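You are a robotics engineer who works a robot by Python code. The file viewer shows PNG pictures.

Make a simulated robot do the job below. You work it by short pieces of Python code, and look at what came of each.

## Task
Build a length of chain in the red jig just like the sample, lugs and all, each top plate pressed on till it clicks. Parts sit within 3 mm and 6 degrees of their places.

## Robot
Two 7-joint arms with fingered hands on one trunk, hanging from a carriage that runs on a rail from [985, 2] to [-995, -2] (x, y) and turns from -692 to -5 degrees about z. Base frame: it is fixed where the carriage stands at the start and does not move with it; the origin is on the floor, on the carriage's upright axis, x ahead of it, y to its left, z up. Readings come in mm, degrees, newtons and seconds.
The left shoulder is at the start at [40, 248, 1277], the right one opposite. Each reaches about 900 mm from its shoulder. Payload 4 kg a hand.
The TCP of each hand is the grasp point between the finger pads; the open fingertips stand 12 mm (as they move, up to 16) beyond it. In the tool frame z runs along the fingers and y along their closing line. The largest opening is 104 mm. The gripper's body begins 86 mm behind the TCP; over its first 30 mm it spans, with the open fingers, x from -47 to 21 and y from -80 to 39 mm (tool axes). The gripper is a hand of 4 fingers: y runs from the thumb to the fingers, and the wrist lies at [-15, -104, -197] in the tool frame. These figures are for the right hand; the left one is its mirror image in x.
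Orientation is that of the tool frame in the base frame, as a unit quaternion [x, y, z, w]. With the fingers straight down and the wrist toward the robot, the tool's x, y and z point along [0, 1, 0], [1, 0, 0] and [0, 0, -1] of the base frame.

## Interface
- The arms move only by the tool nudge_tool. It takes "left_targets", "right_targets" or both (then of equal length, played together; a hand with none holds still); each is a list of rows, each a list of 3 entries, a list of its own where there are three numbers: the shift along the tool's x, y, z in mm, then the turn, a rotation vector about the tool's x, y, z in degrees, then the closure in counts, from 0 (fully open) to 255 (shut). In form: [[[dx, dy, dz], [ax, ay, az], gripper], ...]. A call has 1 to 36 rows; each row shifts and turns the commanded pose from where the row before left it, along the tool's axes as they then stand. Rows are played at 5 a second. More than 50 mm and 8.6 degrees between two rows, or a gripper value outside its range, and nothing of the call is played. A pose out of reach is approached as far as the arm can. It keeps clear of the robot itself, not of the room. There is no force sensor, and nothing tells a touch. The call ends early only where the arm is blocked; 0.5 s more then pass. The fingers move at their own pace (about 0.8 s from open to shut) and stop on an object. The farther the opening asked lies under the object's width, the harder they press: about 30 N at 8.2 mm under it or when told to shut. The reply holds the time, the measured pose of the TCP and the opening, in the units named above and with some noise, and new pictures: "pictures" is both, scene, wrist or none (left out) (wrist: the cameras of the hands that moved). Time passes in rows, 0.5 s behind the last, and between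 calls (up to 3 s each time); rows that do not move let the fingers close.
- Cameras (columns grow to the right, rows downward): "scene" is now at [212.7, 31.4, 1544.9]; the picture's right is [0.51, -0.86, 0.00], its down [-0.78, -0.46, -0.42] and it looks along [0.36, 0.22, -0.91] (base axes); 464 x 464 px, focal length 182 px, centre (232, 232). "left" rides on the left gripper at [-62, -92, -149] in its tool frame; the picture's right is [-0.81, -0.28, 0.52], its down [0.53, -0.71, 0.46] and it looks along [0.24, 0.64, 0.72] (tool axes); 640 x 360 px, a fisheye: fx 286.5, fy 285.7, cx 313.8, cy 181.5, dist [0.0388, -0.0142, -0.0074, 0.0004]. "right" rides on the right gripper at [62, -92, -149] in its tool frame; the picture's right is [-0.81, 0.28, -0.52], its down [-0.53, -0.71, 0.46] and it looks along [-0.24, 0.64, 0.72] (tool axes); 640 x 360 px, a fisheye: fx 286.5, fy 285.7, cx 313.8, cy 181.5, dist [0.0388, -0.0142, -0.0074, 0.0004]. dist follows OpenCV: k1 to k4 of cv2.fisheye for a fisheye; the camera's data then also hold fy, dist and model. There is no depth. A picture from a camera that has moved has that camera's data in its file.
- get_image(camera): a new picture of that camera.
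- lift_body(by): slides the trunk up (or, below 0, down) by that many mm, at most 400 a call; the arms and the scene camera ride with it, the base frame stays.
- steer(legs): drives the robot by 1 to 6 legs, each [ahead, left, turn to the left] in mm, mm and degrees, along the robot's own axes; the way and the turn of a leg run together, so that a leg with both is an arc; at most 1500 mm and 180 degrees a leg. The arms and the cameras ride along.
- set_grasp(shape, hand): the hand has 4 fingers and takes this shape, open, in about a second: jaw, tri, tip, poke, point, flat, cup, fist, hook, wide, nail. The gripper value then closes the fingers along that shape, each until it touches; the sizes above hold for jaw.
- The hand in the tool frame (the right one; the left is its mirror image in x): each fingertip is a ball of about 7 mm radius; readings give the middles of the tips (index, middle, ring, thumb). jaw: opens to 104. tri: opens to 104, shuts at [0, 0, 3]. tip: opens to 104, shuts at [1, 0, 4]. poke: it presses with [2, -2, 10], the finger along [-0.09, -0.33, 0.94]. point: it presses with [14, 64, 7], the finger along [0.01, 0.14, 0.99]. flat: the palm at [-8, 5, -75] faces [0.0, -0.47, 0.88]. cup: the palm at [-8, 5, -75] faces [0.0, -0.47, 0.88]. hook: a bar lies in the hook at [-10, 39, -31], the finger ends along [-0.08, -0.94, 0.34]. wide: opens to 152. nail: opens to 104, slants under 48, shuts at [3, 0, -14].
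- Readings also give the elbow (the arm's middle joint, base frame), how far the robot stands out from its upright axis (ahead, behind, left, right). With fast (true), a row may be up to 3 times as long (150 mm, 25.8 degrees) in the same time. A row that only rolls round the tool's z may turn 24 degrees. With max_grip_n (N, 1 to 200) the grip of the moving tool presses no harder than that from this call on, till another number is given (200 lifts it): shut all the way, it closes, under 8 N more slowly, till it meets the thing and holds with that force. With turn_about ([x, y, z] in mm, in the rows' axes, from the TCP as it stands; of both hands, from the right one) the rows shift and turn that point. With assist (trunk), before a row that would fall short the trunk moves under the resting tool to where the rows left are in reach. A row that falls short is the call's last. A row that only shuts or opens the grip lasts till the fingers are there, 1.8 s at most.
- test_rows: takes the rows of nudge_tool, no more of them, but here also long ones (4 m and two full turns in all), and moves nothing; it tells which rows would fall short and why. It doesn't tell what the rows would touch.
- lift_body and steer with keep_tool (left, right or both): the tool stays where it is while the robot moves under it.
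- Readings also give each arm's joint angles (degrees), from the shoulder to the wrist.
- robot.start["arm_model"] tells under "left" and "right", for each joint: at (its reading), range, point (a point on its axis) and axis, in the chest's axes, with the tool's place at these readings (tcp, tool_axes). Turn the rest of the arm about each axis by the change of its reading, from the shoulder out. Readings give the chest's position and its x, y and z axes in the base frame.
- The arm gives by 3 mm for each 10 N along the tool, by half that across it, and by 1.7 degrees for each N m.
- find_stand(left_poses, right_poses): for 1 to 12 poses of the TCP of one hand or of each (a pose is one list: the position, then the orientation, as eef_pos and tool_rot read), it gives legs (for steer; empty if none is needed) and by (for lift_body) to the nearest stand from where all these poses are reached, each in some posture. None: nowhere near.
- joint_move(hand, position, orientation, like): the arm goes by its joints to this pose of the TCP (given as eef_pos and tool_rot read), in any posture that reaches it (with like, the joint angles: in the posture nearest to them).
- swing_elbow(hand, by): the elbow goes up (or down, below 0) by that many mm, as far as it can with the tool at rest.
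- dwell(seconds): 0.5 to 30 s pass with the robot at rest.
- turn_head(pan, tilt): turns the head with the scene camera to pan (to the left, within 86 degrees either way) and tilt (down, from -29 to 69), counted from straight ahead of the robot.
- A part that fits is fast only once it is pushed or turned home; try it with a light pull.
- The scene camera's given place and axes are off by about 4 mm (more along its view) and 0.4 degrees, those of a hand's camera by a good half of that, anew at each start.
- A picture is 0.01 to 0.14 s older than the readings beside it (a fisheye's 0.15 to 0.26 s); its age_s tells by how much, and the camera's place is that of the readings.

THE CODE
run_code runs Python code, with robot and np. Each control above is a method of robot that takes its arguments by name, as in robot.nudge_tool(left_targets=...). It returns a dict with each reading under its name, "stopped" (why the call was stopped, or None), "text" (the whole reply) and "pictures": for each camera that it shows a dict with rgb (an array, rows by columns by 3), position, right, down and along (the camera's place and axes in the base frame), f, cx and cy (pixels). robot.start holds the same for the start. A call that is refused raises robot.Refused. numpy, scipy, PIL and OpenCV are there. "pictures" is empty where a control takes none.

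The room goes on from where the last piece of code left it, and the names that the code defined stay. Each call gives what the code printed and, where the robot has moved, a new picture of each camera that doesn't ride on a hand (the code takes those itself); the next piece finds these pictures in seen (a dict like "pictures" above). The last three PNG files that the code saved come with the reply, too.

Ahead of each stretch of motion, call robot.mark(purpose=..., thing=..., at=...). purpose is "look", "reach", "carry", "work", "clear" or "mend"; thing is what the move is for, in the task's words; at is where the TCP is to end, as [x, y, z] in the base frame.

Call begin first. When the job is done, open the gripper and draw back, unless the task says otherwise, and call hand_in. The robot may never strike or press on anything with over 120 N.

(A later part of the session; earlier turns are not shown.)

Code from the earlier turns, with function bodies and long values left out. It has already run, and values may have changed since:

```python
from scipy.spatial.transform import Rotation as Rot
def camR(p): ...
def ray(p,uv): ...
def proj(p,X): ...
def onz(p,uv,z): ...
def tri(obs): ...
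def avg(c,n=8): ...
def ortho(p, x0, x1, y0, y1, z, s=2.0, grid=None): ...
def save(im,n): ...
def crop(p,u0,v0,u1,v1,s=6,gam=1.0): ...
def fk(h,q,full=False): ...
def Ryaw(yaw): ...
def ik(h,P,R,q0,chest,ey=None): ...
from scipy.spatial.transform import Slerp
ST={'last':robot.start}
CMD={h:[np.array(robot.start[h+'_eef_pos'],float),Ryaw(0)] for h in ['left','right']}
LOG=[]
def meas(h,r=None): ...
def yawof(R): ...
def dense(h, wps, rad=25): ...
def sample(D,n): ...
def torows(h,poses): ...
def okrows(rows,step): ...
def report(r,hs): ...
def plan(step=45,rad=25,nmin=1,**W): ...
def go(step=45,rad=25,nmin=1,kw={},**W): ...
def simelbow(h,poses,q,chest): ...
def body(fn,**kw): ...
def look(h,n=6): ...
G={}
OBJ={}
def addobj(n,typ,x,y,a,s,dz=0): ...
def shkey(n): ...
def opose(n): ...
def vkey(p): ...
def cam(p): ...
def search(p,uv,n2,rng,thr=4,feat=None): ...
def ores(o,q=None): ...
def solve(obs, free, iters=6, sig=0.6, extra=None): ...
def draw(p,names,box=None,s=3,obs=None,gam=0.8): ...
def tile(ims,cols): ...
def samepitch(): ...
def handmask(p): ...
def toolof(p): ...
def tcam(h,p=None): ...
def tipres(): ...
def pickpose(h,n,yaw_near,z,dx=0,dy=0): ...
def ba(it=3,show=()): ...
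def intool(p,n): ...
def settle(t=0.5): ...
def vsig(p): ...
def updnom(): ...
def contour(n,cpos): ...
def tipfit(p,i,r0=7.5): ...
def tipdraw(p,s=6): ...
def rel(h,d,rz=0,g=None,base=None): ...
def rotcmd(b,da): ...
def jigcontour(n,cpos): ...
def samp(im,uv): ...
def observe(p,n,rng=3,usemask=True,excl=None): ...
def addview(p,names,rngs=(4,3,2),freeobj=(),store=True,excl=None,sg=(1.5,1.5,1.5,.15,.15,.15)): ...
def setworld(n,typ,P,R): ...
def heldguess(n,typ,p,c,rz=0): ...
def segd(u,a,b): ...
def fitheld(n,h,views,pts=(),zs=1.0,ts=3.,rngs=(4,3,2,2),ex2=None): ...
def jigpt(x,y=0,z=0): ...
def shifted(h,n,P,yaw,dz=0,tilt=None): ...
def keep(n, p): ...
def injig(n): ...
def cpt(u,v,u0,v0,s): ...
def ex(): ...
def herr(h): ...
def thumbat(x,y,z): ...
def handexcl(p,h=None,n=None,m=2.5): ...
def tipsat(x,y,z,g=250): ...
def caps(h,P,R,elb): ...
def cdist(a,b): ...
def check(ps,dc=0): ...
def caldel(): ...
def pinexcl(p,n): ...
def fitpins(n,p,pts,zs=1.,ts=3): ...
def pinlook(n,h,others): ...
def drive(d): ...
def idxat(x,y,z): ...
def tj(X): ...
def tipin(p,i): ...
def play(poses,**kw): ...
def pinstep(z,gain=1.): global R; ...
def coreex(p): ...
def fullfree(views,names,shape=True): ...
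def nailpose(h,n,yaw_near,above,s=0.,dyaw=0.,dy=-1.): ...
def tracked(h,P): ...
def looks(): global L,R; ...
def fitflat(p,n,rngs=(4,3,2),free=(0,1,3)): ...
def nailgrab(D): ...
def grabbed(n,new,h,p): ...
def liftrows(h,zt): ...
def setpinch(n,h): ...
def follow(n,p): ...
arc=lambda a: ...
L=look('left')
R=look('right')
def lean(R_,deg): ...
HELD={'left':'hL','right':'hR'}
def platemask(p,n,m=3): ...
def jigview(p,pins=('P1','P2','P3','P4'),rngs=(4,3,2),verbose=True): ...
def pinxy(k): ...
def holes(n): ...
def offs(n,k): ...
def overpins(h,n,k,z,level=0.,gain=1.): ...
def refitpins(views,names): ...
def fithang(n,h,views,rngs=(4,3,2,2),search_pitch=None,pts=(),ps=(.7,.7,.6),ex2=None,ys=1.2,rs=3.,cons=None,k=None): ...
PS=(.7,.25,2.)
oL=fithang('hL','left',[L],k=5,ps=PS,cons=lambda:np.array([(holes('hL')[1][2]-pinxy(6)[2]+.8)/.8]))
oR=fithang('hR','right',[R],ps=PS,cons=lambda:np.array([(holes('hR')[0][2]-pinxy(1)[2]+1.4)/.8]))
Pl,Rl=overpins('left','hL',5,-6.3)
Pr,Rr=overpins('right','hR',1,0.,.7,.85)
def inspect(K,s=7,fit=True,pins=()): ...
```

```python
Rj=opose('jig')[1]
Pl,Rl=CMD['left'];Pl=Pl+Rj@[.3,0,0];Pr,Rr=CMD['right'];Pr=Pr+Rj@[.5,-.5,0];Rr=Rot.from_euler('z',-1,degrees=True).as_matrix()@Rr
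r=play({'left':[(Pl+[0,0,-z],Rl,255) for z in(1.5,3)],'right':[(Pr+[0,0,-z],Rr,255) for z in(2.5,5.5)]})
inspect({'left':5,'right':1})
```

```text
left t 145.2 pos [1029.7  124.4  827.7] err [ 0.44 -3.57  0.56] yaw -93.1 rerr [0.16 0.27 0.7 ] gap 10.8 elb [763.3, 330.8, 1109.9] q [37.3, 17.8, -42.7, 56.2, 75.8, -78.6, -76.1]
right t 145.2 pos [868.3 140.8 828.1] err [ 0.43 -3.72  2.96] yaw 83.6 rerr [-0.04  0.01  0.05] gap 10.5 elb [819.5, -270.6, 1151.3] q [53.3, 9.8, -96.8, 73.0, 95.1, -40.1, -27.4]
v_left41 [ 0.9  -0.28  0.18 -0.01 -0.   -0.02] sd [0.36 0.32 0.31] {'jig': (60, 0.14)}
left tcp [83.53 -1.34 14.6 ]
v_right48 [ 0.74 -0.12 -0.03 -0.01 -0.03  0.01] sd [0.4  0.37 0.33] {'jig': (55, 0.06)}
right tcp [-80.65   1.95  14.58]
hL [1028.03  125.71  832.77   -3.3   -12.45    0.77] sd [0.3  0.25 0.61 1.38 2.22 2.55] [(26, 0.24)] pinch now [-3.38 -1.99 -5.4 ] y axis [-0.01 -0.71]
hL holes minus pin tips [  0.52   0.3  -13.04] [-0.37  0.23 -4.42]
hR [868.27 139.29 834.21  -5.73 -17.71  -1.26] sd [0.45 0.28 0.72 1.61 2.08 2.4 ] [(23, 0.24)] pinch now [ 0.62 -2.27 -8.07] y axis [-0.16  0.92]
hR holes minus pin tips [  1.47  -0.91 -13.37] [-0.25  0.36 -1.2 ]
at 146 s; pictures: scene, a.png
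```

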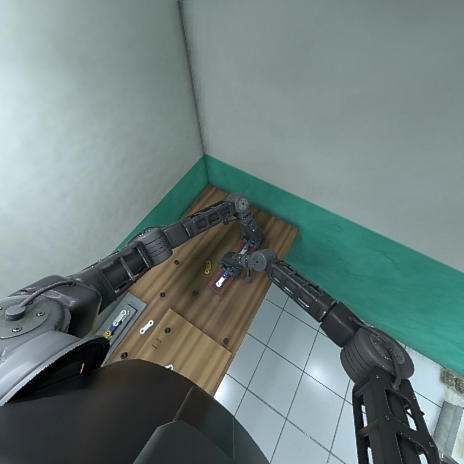

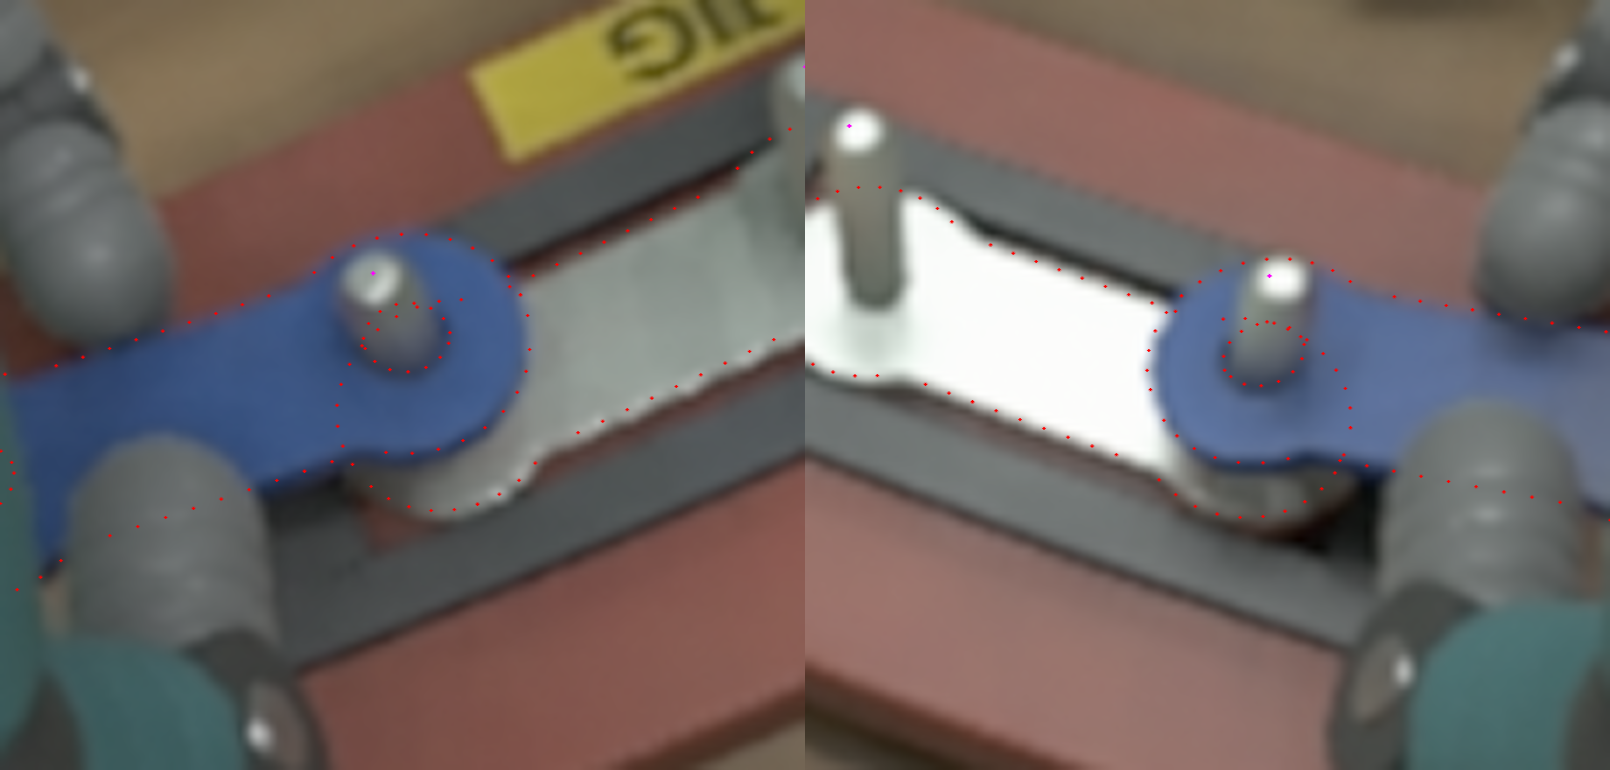

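```python
refitpins([L],['P2']);refitpins([R],['P1']);follow('hL',L);follow('hR',R);offs('hR',1)
b=draw(L,['P2'],[430,110,560,210],6,None,.6)
Pl,Rl=CMD['left'];Pr,Rr=CMD['right'];Pr=Pr+Rj@[.2,-.2,0]
r=play({'left':[(Pl+[0,0,-z],Rl,255) for z in(3,6,9,12)],'right':[(Pr+[0,0,-z],Rr,255) for z in(.6,1.2,1.8,2.2)]})
inspect({'left':5,'right':1})
save(tile([b,draw(L,['P2'],[430,90,560,190],6,None,.6)],2),'b.png')
```

```text
P2 [-41.23  -0.56] -0.5
P1 [-119.89    0.73] 0.28
hR holes minus pin tips [  0.59  -0.97 -13.38] [ 0.03 -0.14 -1.21]
left t 147.1 pos [1030.5  124.2  815.7] err [ 1.24 -3.77  0.56] yaw -93.1 rerr [0.16 0.27 0.7 ] gap 10.8 elb [766.7, 326.2, 1109.0] q [37.5, 16.8, -42.8, 53.5, 75.6, -77.7, -77.9]
right t 147.1 pos [870.1 141.4 827. ] err [ 2.05 -2.9   4.06] yaw 83.6 rerr [-0.04  0.01  0.05] gap 10.4 elb [819.5, -267.4, 1150.3] q [53.2, 9.6, -96.7, 72.5, 95.2, -40.1, -27.8]
v_left42 [-0.53 -0.22  0.75 -0.01  0.05  0.01] sd [0.37 0.31 0.29] {'jig': (58, 0.12)}
left tcp [83.45 -1.44  2.61]
v_right49 [ 0.36  0.39 -0.64  0.   -0.01  0.02] sd [0.4  0.37 0.34] {'jig': (56, 0.08)}
right tcp [-80.05   2.36  13.33]
hL [1028.13  125.62  820.84   -3.43  -10.61    1.14] sd [0.3  0.25 0.59 1.35 2.26 2.54] [(25, 0.24)] pinch now [-3.15 -1.99 -5.46] y axis [-0.   -0.99]
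hL holes minus pin tips [  0.5    0.26 -24.34] [ -0.13   0.11 -16.98]
hR [868.68 139.67 832.95  -5.93 -15.05  -1.09] sd [0.43 0.28 0.71 1.59 2.13 2.4 ] [(24, 0.24)] pinch now [ 0.72 -2.27 -7.93] y axis [-0.22  0.79]
hR holes minus pin tips [  0.72  -0.48 -13.74] [ 0.68  0.21 -3.35]
at 148 s; pictures: scene, a.png, b.png
```

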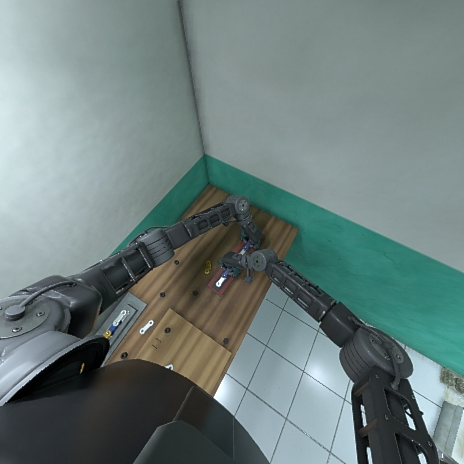

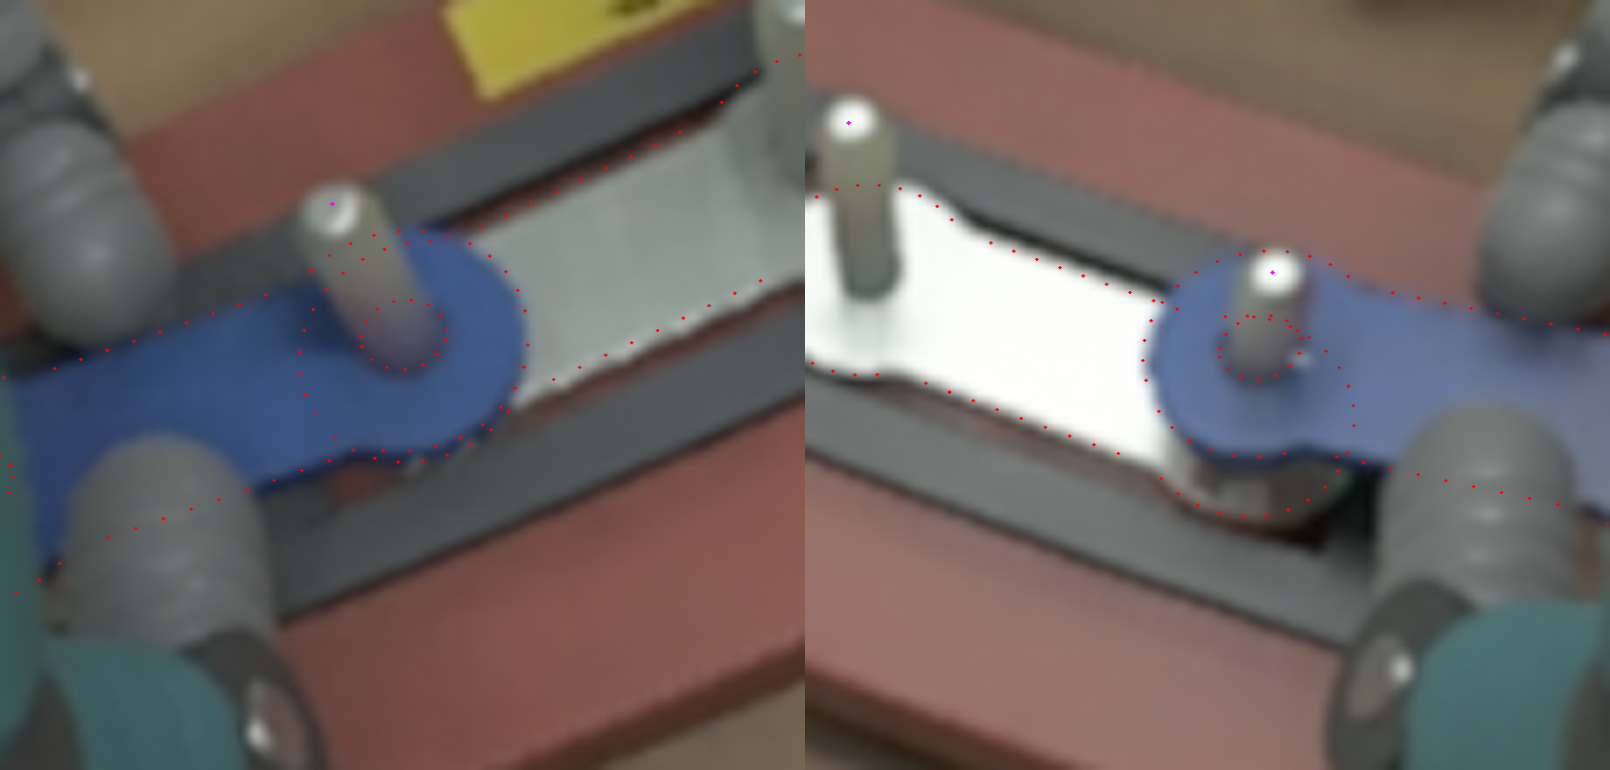

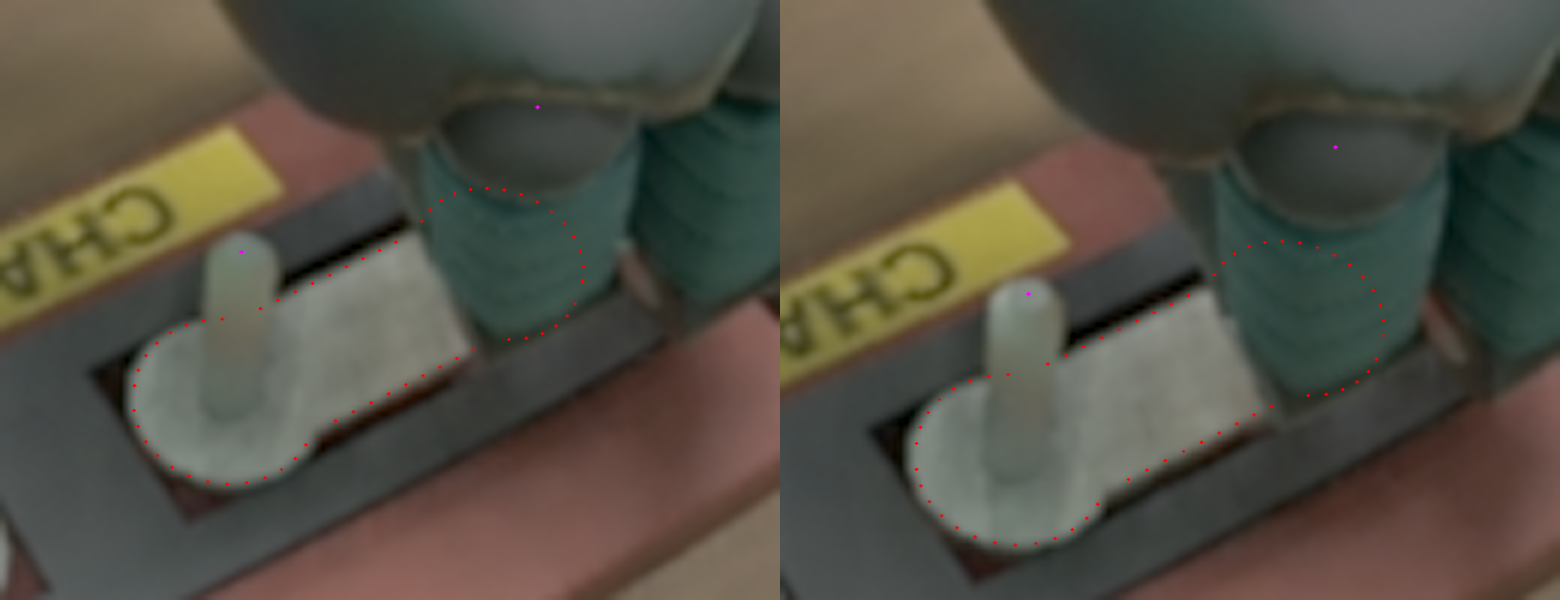

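```python
def upright(h,dz,n,dxy=(0,0)):
    P,Rr=CMD[h];s=OBJ[HELD[h]]['pinch'][1];X=P+Rr@s;Rt=Ryaw(yawof(Rr));sl=Slerp([0,1],Rot.from_matrix([Rr,Rt]));out=[]
    for t in np.arange(1,n+1)/n:
        Rk=sl(t).as_matrix();out.append((X+t*(Rj@[dxy[0],dxy[1],dz])-Rk@s,Rk,255))
    return out
r=play({'left':upright('left',-1.5,7),'right':upright('right',-11,7,(-.4,0))})
inspect({'left':5,'right':1})
save(tile([crop(L,400,70,600,230,4,.6),crop(R,330,230,530,360,4,.6)],2),'b.png')
```

```text
left t 149.5 pos [1032.5  122.3  814.4] err [ 1.8  -5.57  0.29] yaw -93.0 rerr [ 0.11 -0.    0.84] gap 11.3 elb [731.2, 351.4, 1094.2] q [31.3, 21.6, -41.9, 66.0, 72.6, -69.8, -78.3]
right t 149.5 pos [871.6 141.  816. ] err [ 1.08 -3.04  4.43] yaw 83.3 rerr [-0.13 -0.22 -0.24] gap 6.6 elb [828.0, -280.2, 1166.4] q [57.5, 11.4, -106.9, 85.6, 53.3, -30.4, 5.8]
v_left43 [-0.47 -2.27  1.15 -0.05  0.02 -0.04] sd [0.33 0.3  0.32] {'jig': (70, 0.15)}
left tcp [85.11 -1.47  1.02]
v_right50 [-0.93 -0.66 -0.02 -0.02  0.03 -0.03] sd [0.32 0.4  0.45] {'jig': (65, 0.07)}
right tcp [-77.83   0.36   2.9 ]
hL [1028.96  125.45  819.84   -3.11  -11.      0.13] sd [0.28 0.26 0.69 1.24 2.58 2.65] [(23, 0.3)] pinch now [-2.96 -1.98 -6.54] y axis [ 0.11 -0.1 ]
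hL holes minus pin tips [  1.37   0.05 -25.47] [  0.68   0.13 -17.85]
hR [868.59 137.67 821.81  -6.21 -30.08  -0.27] sd [0.46 0.27 1.02 1.84 3.14 3.18] [(13, 0.51)] pinch now [ 0.48 -2.31 -7.4 ] y axis [0.14 0.21]
hR holes minus pin tips [  2.81  -2.43 -29.71] [-1.24 -1.85 -9.66]
at 150 s; pictures: scene, a.png, b.png
```

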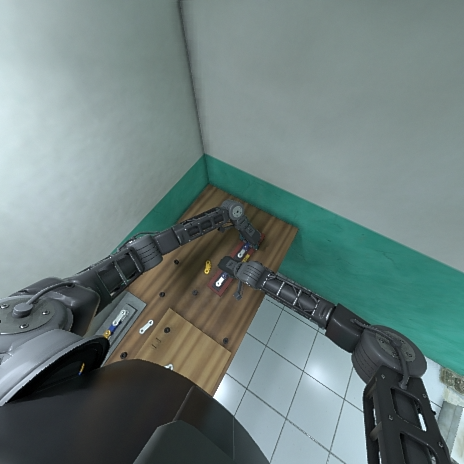

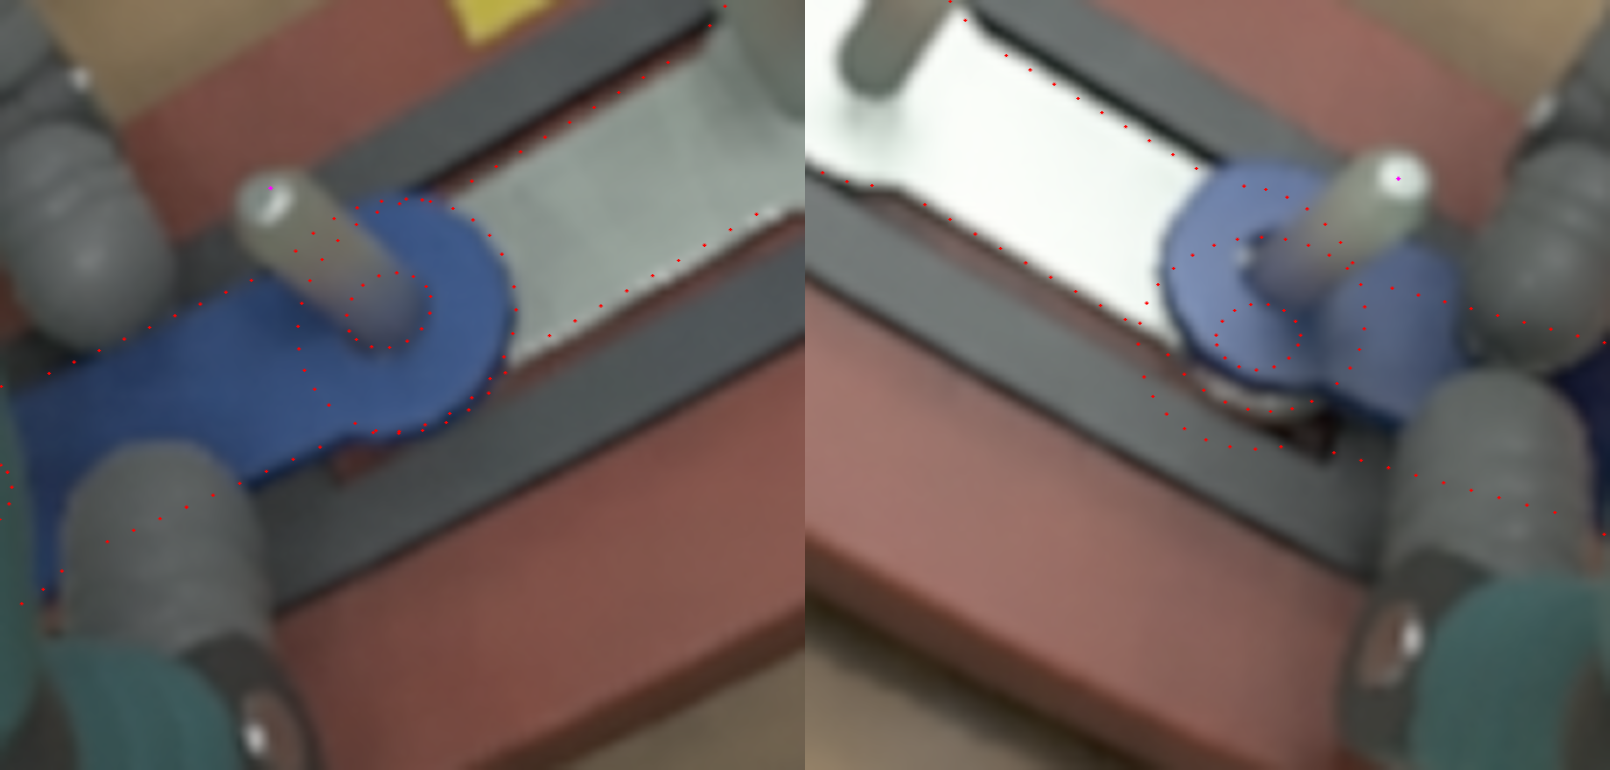

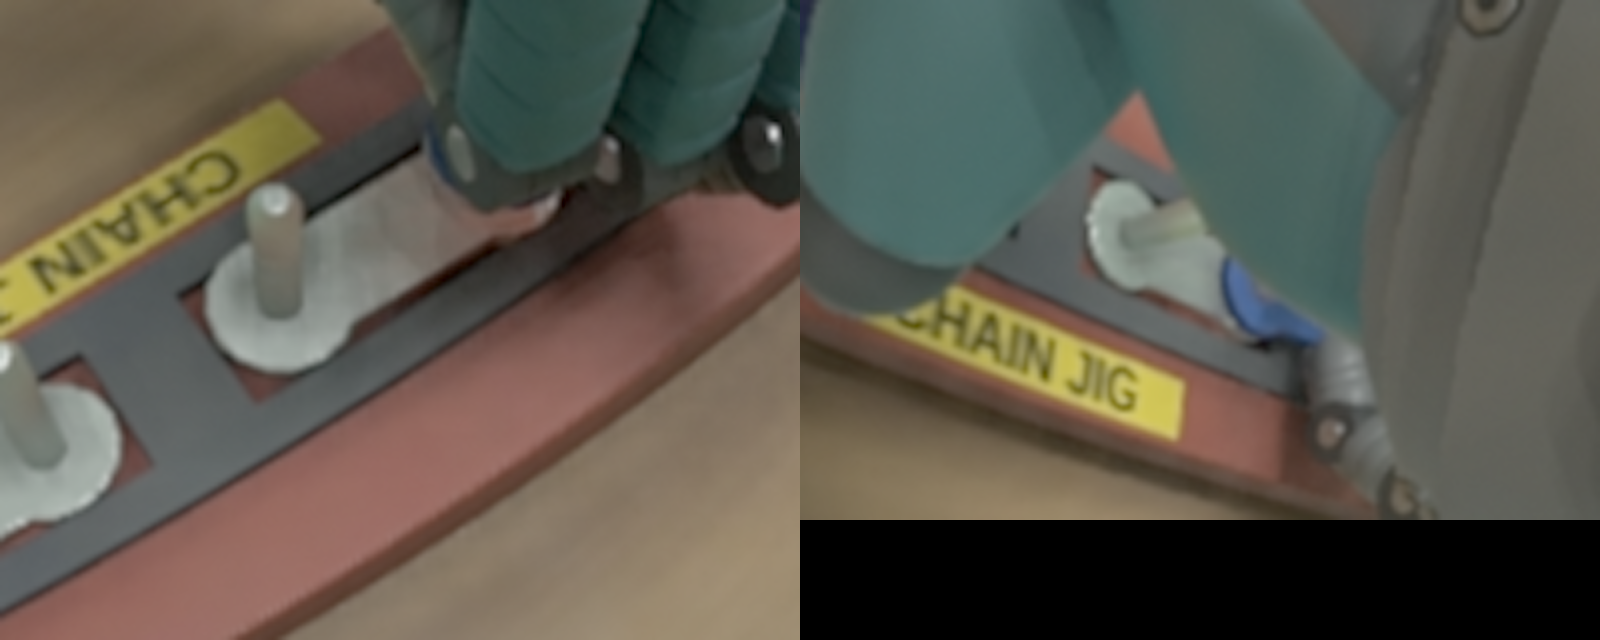

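```python
import inspect as _insp
print(ST['last']['text'])
L=look('left');R=look('right')
save(np.vstack([L['rgb'],R['rgb']]),'a.png')
save(tile([crop(L,260,130,430,300,5,.7),crop(R,195,130,365,300,5,.7)],2),'b.png')
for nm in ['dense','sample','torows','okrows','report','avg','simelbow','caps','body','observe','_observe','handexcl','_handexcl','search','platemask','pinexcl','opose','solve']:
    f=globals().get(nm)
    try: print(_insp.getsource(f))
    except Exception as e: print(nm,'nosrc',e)
```

```text
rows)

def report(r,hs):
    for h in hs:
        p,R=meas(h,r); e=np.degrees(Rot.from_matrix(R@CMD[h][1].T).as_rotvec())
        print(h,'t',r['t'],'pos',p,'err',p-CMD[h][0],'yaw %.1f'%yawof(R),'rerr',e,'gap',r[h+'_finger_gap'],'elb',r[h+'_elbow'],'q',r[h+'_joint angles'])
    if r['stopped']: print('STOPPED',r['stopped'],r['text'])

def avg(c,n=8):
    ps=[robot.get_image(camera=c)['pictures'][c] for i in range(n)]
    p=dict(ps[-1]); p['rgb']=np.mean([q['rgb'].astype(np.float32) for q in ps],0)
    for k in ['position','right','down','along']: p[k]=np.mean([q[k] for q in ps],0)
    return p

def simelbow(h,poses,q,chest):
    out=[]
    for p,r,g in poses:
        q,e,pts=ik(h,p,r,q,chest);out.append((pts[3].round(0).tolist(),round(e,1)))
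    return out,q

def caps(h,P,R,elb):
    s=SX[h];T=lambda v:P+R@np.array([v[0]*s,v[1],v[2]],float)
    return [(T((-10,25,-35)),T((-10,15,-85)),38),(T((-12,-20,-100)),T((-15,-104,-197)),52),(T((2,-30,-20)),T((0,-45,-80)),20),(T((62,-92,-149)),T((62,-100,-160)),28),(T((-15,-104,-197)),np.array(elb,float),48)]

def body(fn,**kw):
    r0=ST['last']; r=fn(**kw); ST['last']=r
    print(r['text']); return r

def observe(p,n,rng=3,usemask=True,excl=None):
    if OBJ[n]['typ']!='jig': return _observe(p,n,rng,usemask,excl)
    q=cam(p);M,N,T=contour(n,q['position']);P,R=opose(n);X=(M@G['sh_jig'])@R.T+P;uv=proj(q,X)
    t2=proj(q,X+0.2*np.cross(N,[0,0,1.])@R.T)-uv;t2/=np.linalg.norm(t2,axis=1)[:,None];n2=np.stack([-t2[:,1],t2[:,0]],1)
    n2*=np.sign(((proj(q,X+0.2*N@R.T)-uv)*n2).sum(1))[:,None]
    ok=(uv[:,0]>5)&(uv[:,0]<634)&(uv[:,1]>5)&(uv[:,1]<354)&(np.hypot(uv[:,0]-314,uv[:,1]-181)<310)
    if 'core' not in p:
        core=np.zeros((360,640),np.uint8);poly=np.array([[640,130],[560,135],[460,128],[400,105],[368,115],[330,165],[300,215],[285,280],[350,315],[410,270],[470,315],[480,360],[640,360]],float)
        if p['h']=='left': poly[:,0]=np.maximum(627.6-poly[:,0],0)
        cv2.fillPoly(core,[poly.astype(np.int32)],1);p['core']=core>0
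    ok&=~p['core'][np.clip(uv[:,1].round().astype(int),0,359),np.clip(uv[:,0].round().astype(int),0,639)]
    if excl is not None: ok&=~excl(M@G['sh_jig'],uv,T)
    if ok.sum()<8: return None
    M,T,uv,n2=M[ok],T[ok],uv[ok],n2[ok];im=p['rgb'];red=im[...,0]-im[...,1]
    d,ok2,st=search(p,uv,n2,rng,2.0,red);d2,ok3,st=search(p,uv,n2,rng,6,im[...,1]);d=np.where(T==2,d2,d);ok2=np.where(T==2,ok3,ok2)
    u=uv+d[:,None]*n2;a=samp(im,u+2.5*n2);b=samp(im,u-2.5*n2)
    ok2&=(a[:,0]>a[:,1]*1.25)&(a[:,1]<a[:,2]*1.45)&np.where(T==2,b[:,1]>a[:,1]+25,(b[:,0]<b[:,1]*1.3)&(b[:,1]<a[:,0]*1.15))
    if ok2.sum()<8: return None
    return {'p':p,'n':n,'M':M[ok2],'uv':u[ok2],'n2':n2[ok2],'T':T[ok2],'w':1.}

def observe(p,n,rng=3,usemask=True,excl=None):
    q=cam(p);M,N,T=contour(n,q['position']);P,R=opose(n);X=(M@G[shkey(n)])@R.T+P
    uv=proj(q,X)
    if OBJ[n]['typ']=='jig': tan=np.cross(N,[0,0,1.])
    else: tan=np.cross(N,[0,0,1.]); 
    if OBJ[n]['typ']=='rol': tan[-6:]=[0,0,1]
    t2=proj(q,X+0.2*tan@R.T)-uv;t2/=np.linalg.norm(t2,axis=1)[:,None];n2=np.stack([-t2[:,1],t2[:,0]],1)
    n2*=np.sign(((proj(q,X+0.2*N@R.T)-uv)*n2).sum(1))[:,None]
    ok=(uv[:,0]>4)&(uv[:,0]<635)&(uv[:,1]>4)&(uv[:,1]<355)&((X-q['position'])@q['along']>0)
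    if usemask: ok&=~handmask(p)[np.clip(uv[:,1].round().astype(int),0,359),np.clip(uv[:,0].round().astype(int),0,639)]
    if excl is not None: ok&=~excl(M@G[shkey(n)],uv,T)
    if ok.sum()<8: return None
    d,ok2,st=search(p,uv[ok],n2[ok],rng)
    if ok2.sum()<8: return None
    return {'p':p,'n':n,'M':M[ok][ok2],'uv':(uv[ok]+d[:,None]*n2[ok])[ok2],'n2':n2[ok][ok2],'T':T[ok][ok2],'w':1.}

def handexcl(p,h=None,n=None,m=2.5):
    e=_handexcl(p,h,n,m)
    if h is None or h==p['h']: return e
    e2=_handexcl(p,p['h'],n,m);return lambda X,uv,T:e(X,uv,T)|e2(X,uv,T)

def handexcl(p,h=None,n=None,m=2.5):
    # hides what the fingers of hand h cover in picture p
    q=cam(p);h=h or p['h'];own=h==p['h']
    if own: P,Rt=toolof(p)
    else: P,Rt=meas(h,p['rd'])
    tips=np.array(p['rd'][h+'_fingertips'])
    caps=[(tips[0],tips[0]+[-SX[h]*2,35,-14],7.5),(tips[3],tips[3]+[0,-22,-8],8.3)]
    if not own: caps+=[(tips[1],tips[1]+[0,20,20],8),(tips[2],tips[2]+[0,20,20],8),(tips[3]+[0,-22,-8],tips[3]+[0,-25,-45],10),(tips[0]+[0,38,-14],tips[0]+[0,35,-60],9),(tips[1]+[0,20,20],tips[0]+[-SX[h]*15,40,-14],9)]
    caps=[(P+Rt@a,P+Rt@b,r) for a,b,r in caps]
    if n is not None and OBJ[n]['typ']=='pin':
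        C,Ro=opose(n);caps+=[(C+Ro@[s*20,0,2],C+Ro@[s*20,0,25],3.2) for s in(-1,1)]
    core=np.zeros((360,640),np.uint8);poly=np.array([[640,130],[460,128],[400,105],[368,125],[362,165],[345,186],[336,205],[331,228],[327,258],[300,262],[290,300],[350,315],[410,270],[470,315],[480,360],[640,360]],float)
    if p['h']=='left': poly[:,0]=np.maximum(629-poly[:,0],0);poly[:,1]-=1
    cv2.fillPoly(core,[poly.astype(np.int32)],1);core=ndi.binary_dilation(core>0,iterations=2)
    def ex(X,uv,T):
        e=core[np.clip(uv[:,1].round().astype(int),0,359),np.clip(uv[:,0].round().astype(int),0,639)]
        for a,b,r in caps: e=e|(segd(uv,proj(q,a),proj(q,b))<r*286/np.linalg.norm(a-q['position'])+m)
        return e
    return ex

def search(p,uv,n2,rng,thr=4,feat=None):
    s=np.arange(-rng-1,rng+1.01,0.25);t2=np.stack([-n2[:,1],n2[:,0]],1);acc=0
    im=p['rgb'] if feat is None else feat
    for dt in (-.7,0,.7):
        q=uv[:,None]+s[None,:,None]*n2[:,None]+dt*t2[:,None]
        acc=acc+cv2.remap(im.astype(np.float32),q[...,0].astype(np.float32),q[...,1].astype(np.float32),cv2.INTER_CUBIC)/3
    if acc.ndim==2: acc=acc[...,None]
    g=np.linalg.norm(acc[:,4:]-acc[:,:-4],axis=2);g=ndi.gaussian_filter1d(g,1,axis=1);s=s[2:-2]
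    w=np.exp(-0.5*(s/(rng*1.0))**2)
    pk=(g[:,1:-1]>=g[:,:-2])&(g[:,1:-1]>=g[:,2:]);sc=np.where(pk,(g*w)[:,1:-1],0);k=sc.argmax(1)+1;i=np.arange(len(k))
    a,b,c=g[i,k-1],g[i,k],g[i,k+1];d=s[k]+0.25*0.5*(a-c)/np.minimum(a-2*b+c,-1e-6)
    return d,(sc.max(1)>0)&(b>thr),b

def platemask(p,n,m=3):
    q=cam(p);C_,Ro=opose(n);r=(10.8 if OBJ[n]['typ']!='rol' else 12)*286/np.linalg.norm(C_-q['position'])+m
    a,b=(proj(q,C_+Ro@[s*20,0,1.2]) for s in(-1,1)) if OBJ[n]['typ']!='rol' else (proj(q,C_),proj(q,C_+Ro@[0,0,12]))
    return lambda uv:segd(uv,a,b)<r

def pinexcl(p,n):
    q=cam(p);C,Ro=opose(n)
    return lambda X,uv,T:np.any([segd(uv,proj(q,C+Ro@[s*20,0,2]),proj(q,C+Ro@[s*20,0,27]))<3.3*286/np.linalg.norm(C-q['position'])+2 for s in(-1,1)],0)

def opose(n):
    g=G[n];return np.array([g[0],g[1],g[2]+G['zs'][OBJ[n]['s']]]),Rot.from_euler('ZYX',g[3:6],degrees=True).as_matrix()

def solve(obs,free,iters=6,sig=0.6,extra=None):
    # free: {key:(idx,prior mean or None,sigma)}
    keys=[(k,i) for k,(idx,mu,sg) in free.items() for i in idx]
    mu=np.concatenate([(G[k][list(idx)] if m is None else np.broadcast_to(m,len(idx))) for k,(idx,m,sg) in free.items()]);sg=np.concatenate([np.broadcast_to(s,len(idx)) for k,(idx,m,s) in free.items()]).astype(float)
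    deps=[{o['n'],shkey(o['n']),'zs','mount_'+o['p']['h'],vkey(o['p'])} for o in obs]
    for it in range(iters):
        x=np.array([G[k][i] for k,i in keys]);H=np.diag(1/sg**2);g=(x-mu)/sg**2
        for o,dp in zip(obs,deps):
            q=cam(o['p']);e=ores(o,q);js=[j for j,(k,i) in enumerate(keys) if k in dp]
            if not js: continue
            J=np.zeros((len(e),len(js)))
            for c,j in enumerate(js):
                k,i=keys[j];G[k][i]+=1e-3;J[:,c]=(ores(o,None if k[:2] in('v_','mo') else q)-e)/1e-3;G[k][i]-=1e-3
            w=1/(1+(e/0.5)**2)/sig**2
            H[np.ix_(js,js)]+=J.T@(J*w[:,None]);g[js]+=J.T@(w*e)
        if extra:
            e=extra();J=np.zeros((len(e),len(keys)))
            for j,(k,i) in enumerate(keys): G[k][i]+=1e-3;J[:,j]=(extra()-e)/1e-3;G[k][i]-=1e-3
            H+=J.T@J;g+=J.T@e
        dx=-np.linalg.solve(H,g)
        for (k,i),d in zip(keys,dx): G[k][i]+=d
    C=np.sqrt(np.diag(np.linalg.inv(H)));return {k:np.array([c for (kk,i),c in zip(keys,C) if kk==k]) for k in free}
at 150 s; pictures: a.png, b.png
```

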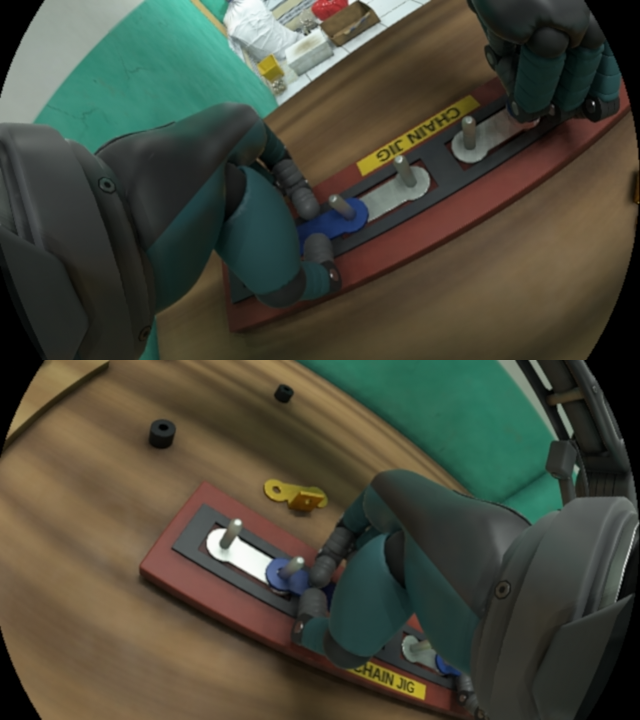

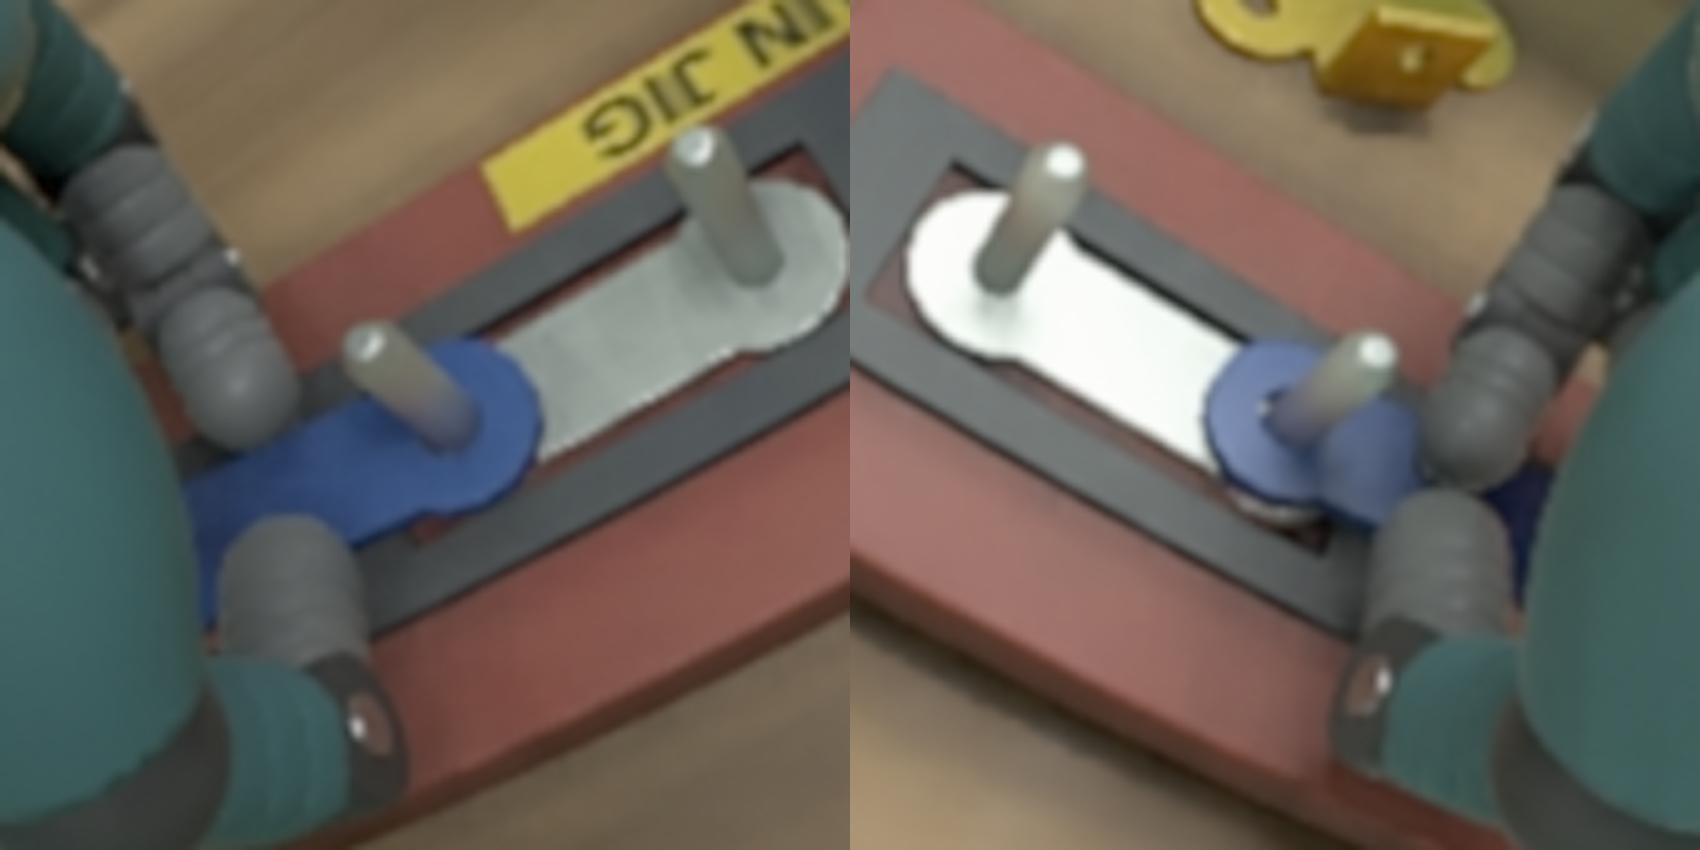

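```python
print(ST['last']['text'])
seen_=set()
for r,c in LOG:
    for h in('left','right'):
        k=(h,round(r[h+'_finger_gap']/2),round(r[h+'_fingertips'][1][1]/10))
        if k not in seen_: seen_.add(k);print(h,r['t'],r[h+'_finger_gap'],r[h+'_fingertips'])
```

```text
t: 150.1
left_eef_pos: [1032.5, 122.3, 814.2]
left_tool_rot: [1.0, -0.026, 0.0, -0.001]
left_finger_gap: 11.3
left_shape: nail
left_fingertips: [[-3.2, 9.2, -14.3], [9.3, -3.2, -57.5], [24.8, -5.2, -63.8], [-1.3, -16.9, -15.0]]
left_joint angles: [31.3, 21.6, -41.9, 66.0, 72.6, -69.8, -78.3]
left_elbow: [731.2, 351.4, 1094.2]
right_eef_pos: [871.7, 140.0, 816.9]
right_tool_rot: [0.058, 0.998, -0.001, 0.002]
right_finger_gap: 3.1
right_shape: nail
right_fingertips: [[4.5, 4.7, -14.5], [-8.4, -3.6, -57.5], [-25.2, -3.6, -64.5], [2.9, -12.2, -15.0]]
right_joint angles: [57.5, 11.5, -106.9, 85.7, 53.3, -30.4, 5.8]
right_elbow: [828.0, -280.2, 1166.4]
trunk travel left (down, up): [-469.0, 294.0]
robot x, y, heading: [516.3, 3.4, 0.6]
stands out: [586.0, 94.0, 429.0, 357.0]
chest position: [516.7, 0.3, 1346.0]
chest axes: [[0.9999, 0.0117, -0.0002], [-0.0117, 0.9999, -0.0009], [0.0002, 0.0009, 1.0]]
head pan, tilt: [30.8, 64.9]
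left 10.2 33.9 [[-2.1, 22.1, -14.0], [8.7, -3.8, -46.4], [24.7, -6.6, -54.6], [-1.6, -23.2, -15.2]]
right 10.2 33.3 [[2.2, 23.3, -13.6], [-8.8, -3.7, -46.8], [-24.1, -7.1, -54.3], [2.4, -24.2, -14.6]]
left 11.6 24.3 [[-1.6, 19.5, -14.5], [8.7, -3.8, -46.4], [24.7, -6.6, -54.6], [-1.8, -19.7, -15.6]]
right 11.6 23.7 [[3.8, 19.3, -13.5], [-8.8, -3.7, -46.8], [-24.1, -7.1, -54.3], [1.8, -20.1, -15.2]]
left 15.0 17.2 [[-3.2, 12.3, -14.3], [8.7, -3.8, -46.4], [25.1, -7.2, -54.7], [-1.9, -18.1, -14.6]]
right 15.0 15.3 [[3.0, 12.5, -13.8], [-8.8, -3.7, -47.3], [-24.3, -7.2, -56.8], [1.7, -18.0, -15.2]]
left 17.4 11.6 [[-4.3, 12.2, -14.2], [8.8, -2.5, -57.1], [24.7, -4.6, -64.5], [-3.0, -15.7, -14.6]]
right 17.4 11.3 [[4.0, 10.8, -14.2], [-9.4, -2.6, -55.5], [-24.9, -4.7, -64.5], [3.2, -17.4, -13.9]]
left 24.2 10.6 [[-2.7, 11.8, -12.6], [8.8, -2.5, -57.1], [24.7, -4.6, -64.5], [-2.1, -15.3, -14.1]]
right 24.2 8.3 [[4.1, 6.0, -16.4], [-8.6, -2.6, -56.2], [-24.9, -4.7, -64.5], [2.2, -13.0, -17.5]]
right 25.9 0.0 [[5.0, 3.7, -14.1], [-7.8, -4.2, -55.5], [-24.5, -5.8, -62.8], [2.3, -7.4, -15.0]]
left 29.9 21.4 [[-2.3, 17.8, -13.7], [9.3, -3.9, -48.1], [24.9, -6.7, -55.8], [-1.9, -18.2, -14.8]]
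right 31.4 26.1 [[2.2, 19.9, -13.7], [-8.4, -4.2, -48.2], [-24.6, -6.1, -54.6], [2.0, -21.5, -16.1]]
right 37.5 13.1 [[3.0, 12.1, -15.2], [-8.2, -3.9, -53.1], [-24.9, -6.7, -61.0], [3.4, -15.1, -15.8]]
right 39.1 9.1 [[2.8, 10.3, -14.4], [-8.3, -3.3, -57.4], [-25.2, -5.7, -65.2], [3.2, -9.6, -17.4]]
right 44.4 2.1 [[4.5, 8.3, -13.6], [-9.6, -3.8, -47.2], [-24.8, -6.3, -55.9], [3.1, -9.2, -15.3]]
right 47.8 19.2 [[2.6, 17.0, -12.1], [-9.6, -3.8, -47.2], [-24.8, -6.3, -55.9], [2.3, -18.7, -14.8]]
left 52.0 79.3 [[-0.2, 46.9, 4.2], [8.1, -3.3, -46.9], [24.9, -6.7, -55.8], [0.1, -47.5, 3.1]]
right 52.0 78.4 [[0.1, 45.7, 4.4], [-9.6, -3.8, -47.2], [-24.8, -6.3, -55.9], [-0.4, -47.5, 2.8]]
left 62.4 65.2 [[0.6, 39.0, 4.1], [9.0, -4.6, -47.4], [24.9, -6.7, -55.8], [-0.2, -38.7, 2.4]]
right 62.4 91.2 [[0.3, 58.8, 2.3], [-9.6, -3.8, -47.2], [-24.8, -6.3, -55.9], [-0.1, -60.0, 1.2]]
left 68.5 42.1 [[-0.1, 26.5, 4.8], [9.0, -4.0, -50.9], [24.6, -7.2, -59.4], [-0.7, -30.9, 3.1]]
right 76.8 63.7 [[0.0, 37.1, 3.8], [-9.6, -3.8, -47.2], [-24.6, -7.6, -54.8], [0.0, -41.2, 3.6]]
right 85.1 56.6 [[0.4, 34.9, 4.0], [-9.0, -3.4, -46.6], [-25.5, -7.1, -55.1], [-0.7, -36.4, 2.9]]
right 86.3 48.2 [[0.2, 28.9, 3.4], [-9.5, -4.7, -48.6], [-24.8, -7.0, -55.8], [0.0, -31.1, 2.3]]
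right 87.9 41.4 [[-0.1, 28.8, 4.1], [-9.0, -3.9, -52.0], [-24.7, -6.7, -58.8], [0.4, -28.7, 2.6]]
right 90.2 40.9 [[-0.1, 28.8, 4.1], [-8.6, -2.6, -59.4], [-24.7, -3.9, -66.2], [1.4, -28.8, 3.7]]
left 98.6 54.3 [[0.0, 34.3, 3.9], [8.4, -4.9, -47.3], [24.9, -7.2, -56.7], [0.2, -35.6, 3.4]]
right 105.4 43.2 [[-1.0, 28.3, 2.5], [-8.6, -2.6, -59.4], [-24.7, -3.9, -66.2], [1.2, -28.8, 3.3]]
right 107.5 53.6 [[-0.1, 34.3, 3.6], [-8.6, -4.2, -49.4], [-24.8, -6.0, -56.9], [-0.1, -34.0, 3.2]]
left 115.3 27.3 [[-2.6, 18.6, -12.4], [8.4, -4.9, -47.3], [25.2, -7.2, -55.1], [-1.6, -20.6, -14.4]]
right 149.5 6.6 [[4.7, 6.5, -15.5], [-8.4, -3.6, -57.5], [-24.6, -5.0, -63.9], [2.9, -12.2, -15.0]]
at 150 s; pictures: none, as the robot has not moved
```

```python
robot.mark(purpose='clear',thing='lower blue plates',at=(CMD['left'][0]+[0,0,48]).tolist())
ps={h:[(CMD[h][0]+[0,0,z],CMD[h][1],g) for z,g in((0.5,200),(1,197),(8,197),(22,197),(38,197),(48,197))] for h in CMD}
play(ps)
HELD['left']=HELD['right']=None
looks()
save(np.vstack([L['rgb'],R['rgb']]),'a.png')
save(tile([crop(L,260,130,460,330,4,.7),crop(R,170,130,370,330,4,.7)],2),'b.png')
```

```text
left t 152.5 pos [1032.7  122.4  862.3] err [ 2.   -5.47  0.19] yaw -93.0 rerr [ 0.11 -0.    0.84] gap 23.5 elb [731.1, 368.3, 1100.5] q [31.9, 24.6, -40.9, 74.3, 72.7, -73.8, -72.1]
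right t 152.5 pos [872.  144.6 865. ] err [1.48 0.56 5.43] yaw 83.5 rerr [-0.01 -0.23 -0.12] gap 24.1 elb [836.4, -290.0, 1181.3] q [60.9, 13.5, -104.2, 92.6, 54.0, -35.6, 8.1]
at 153 s; pictures: scene, a.png, b.png
```

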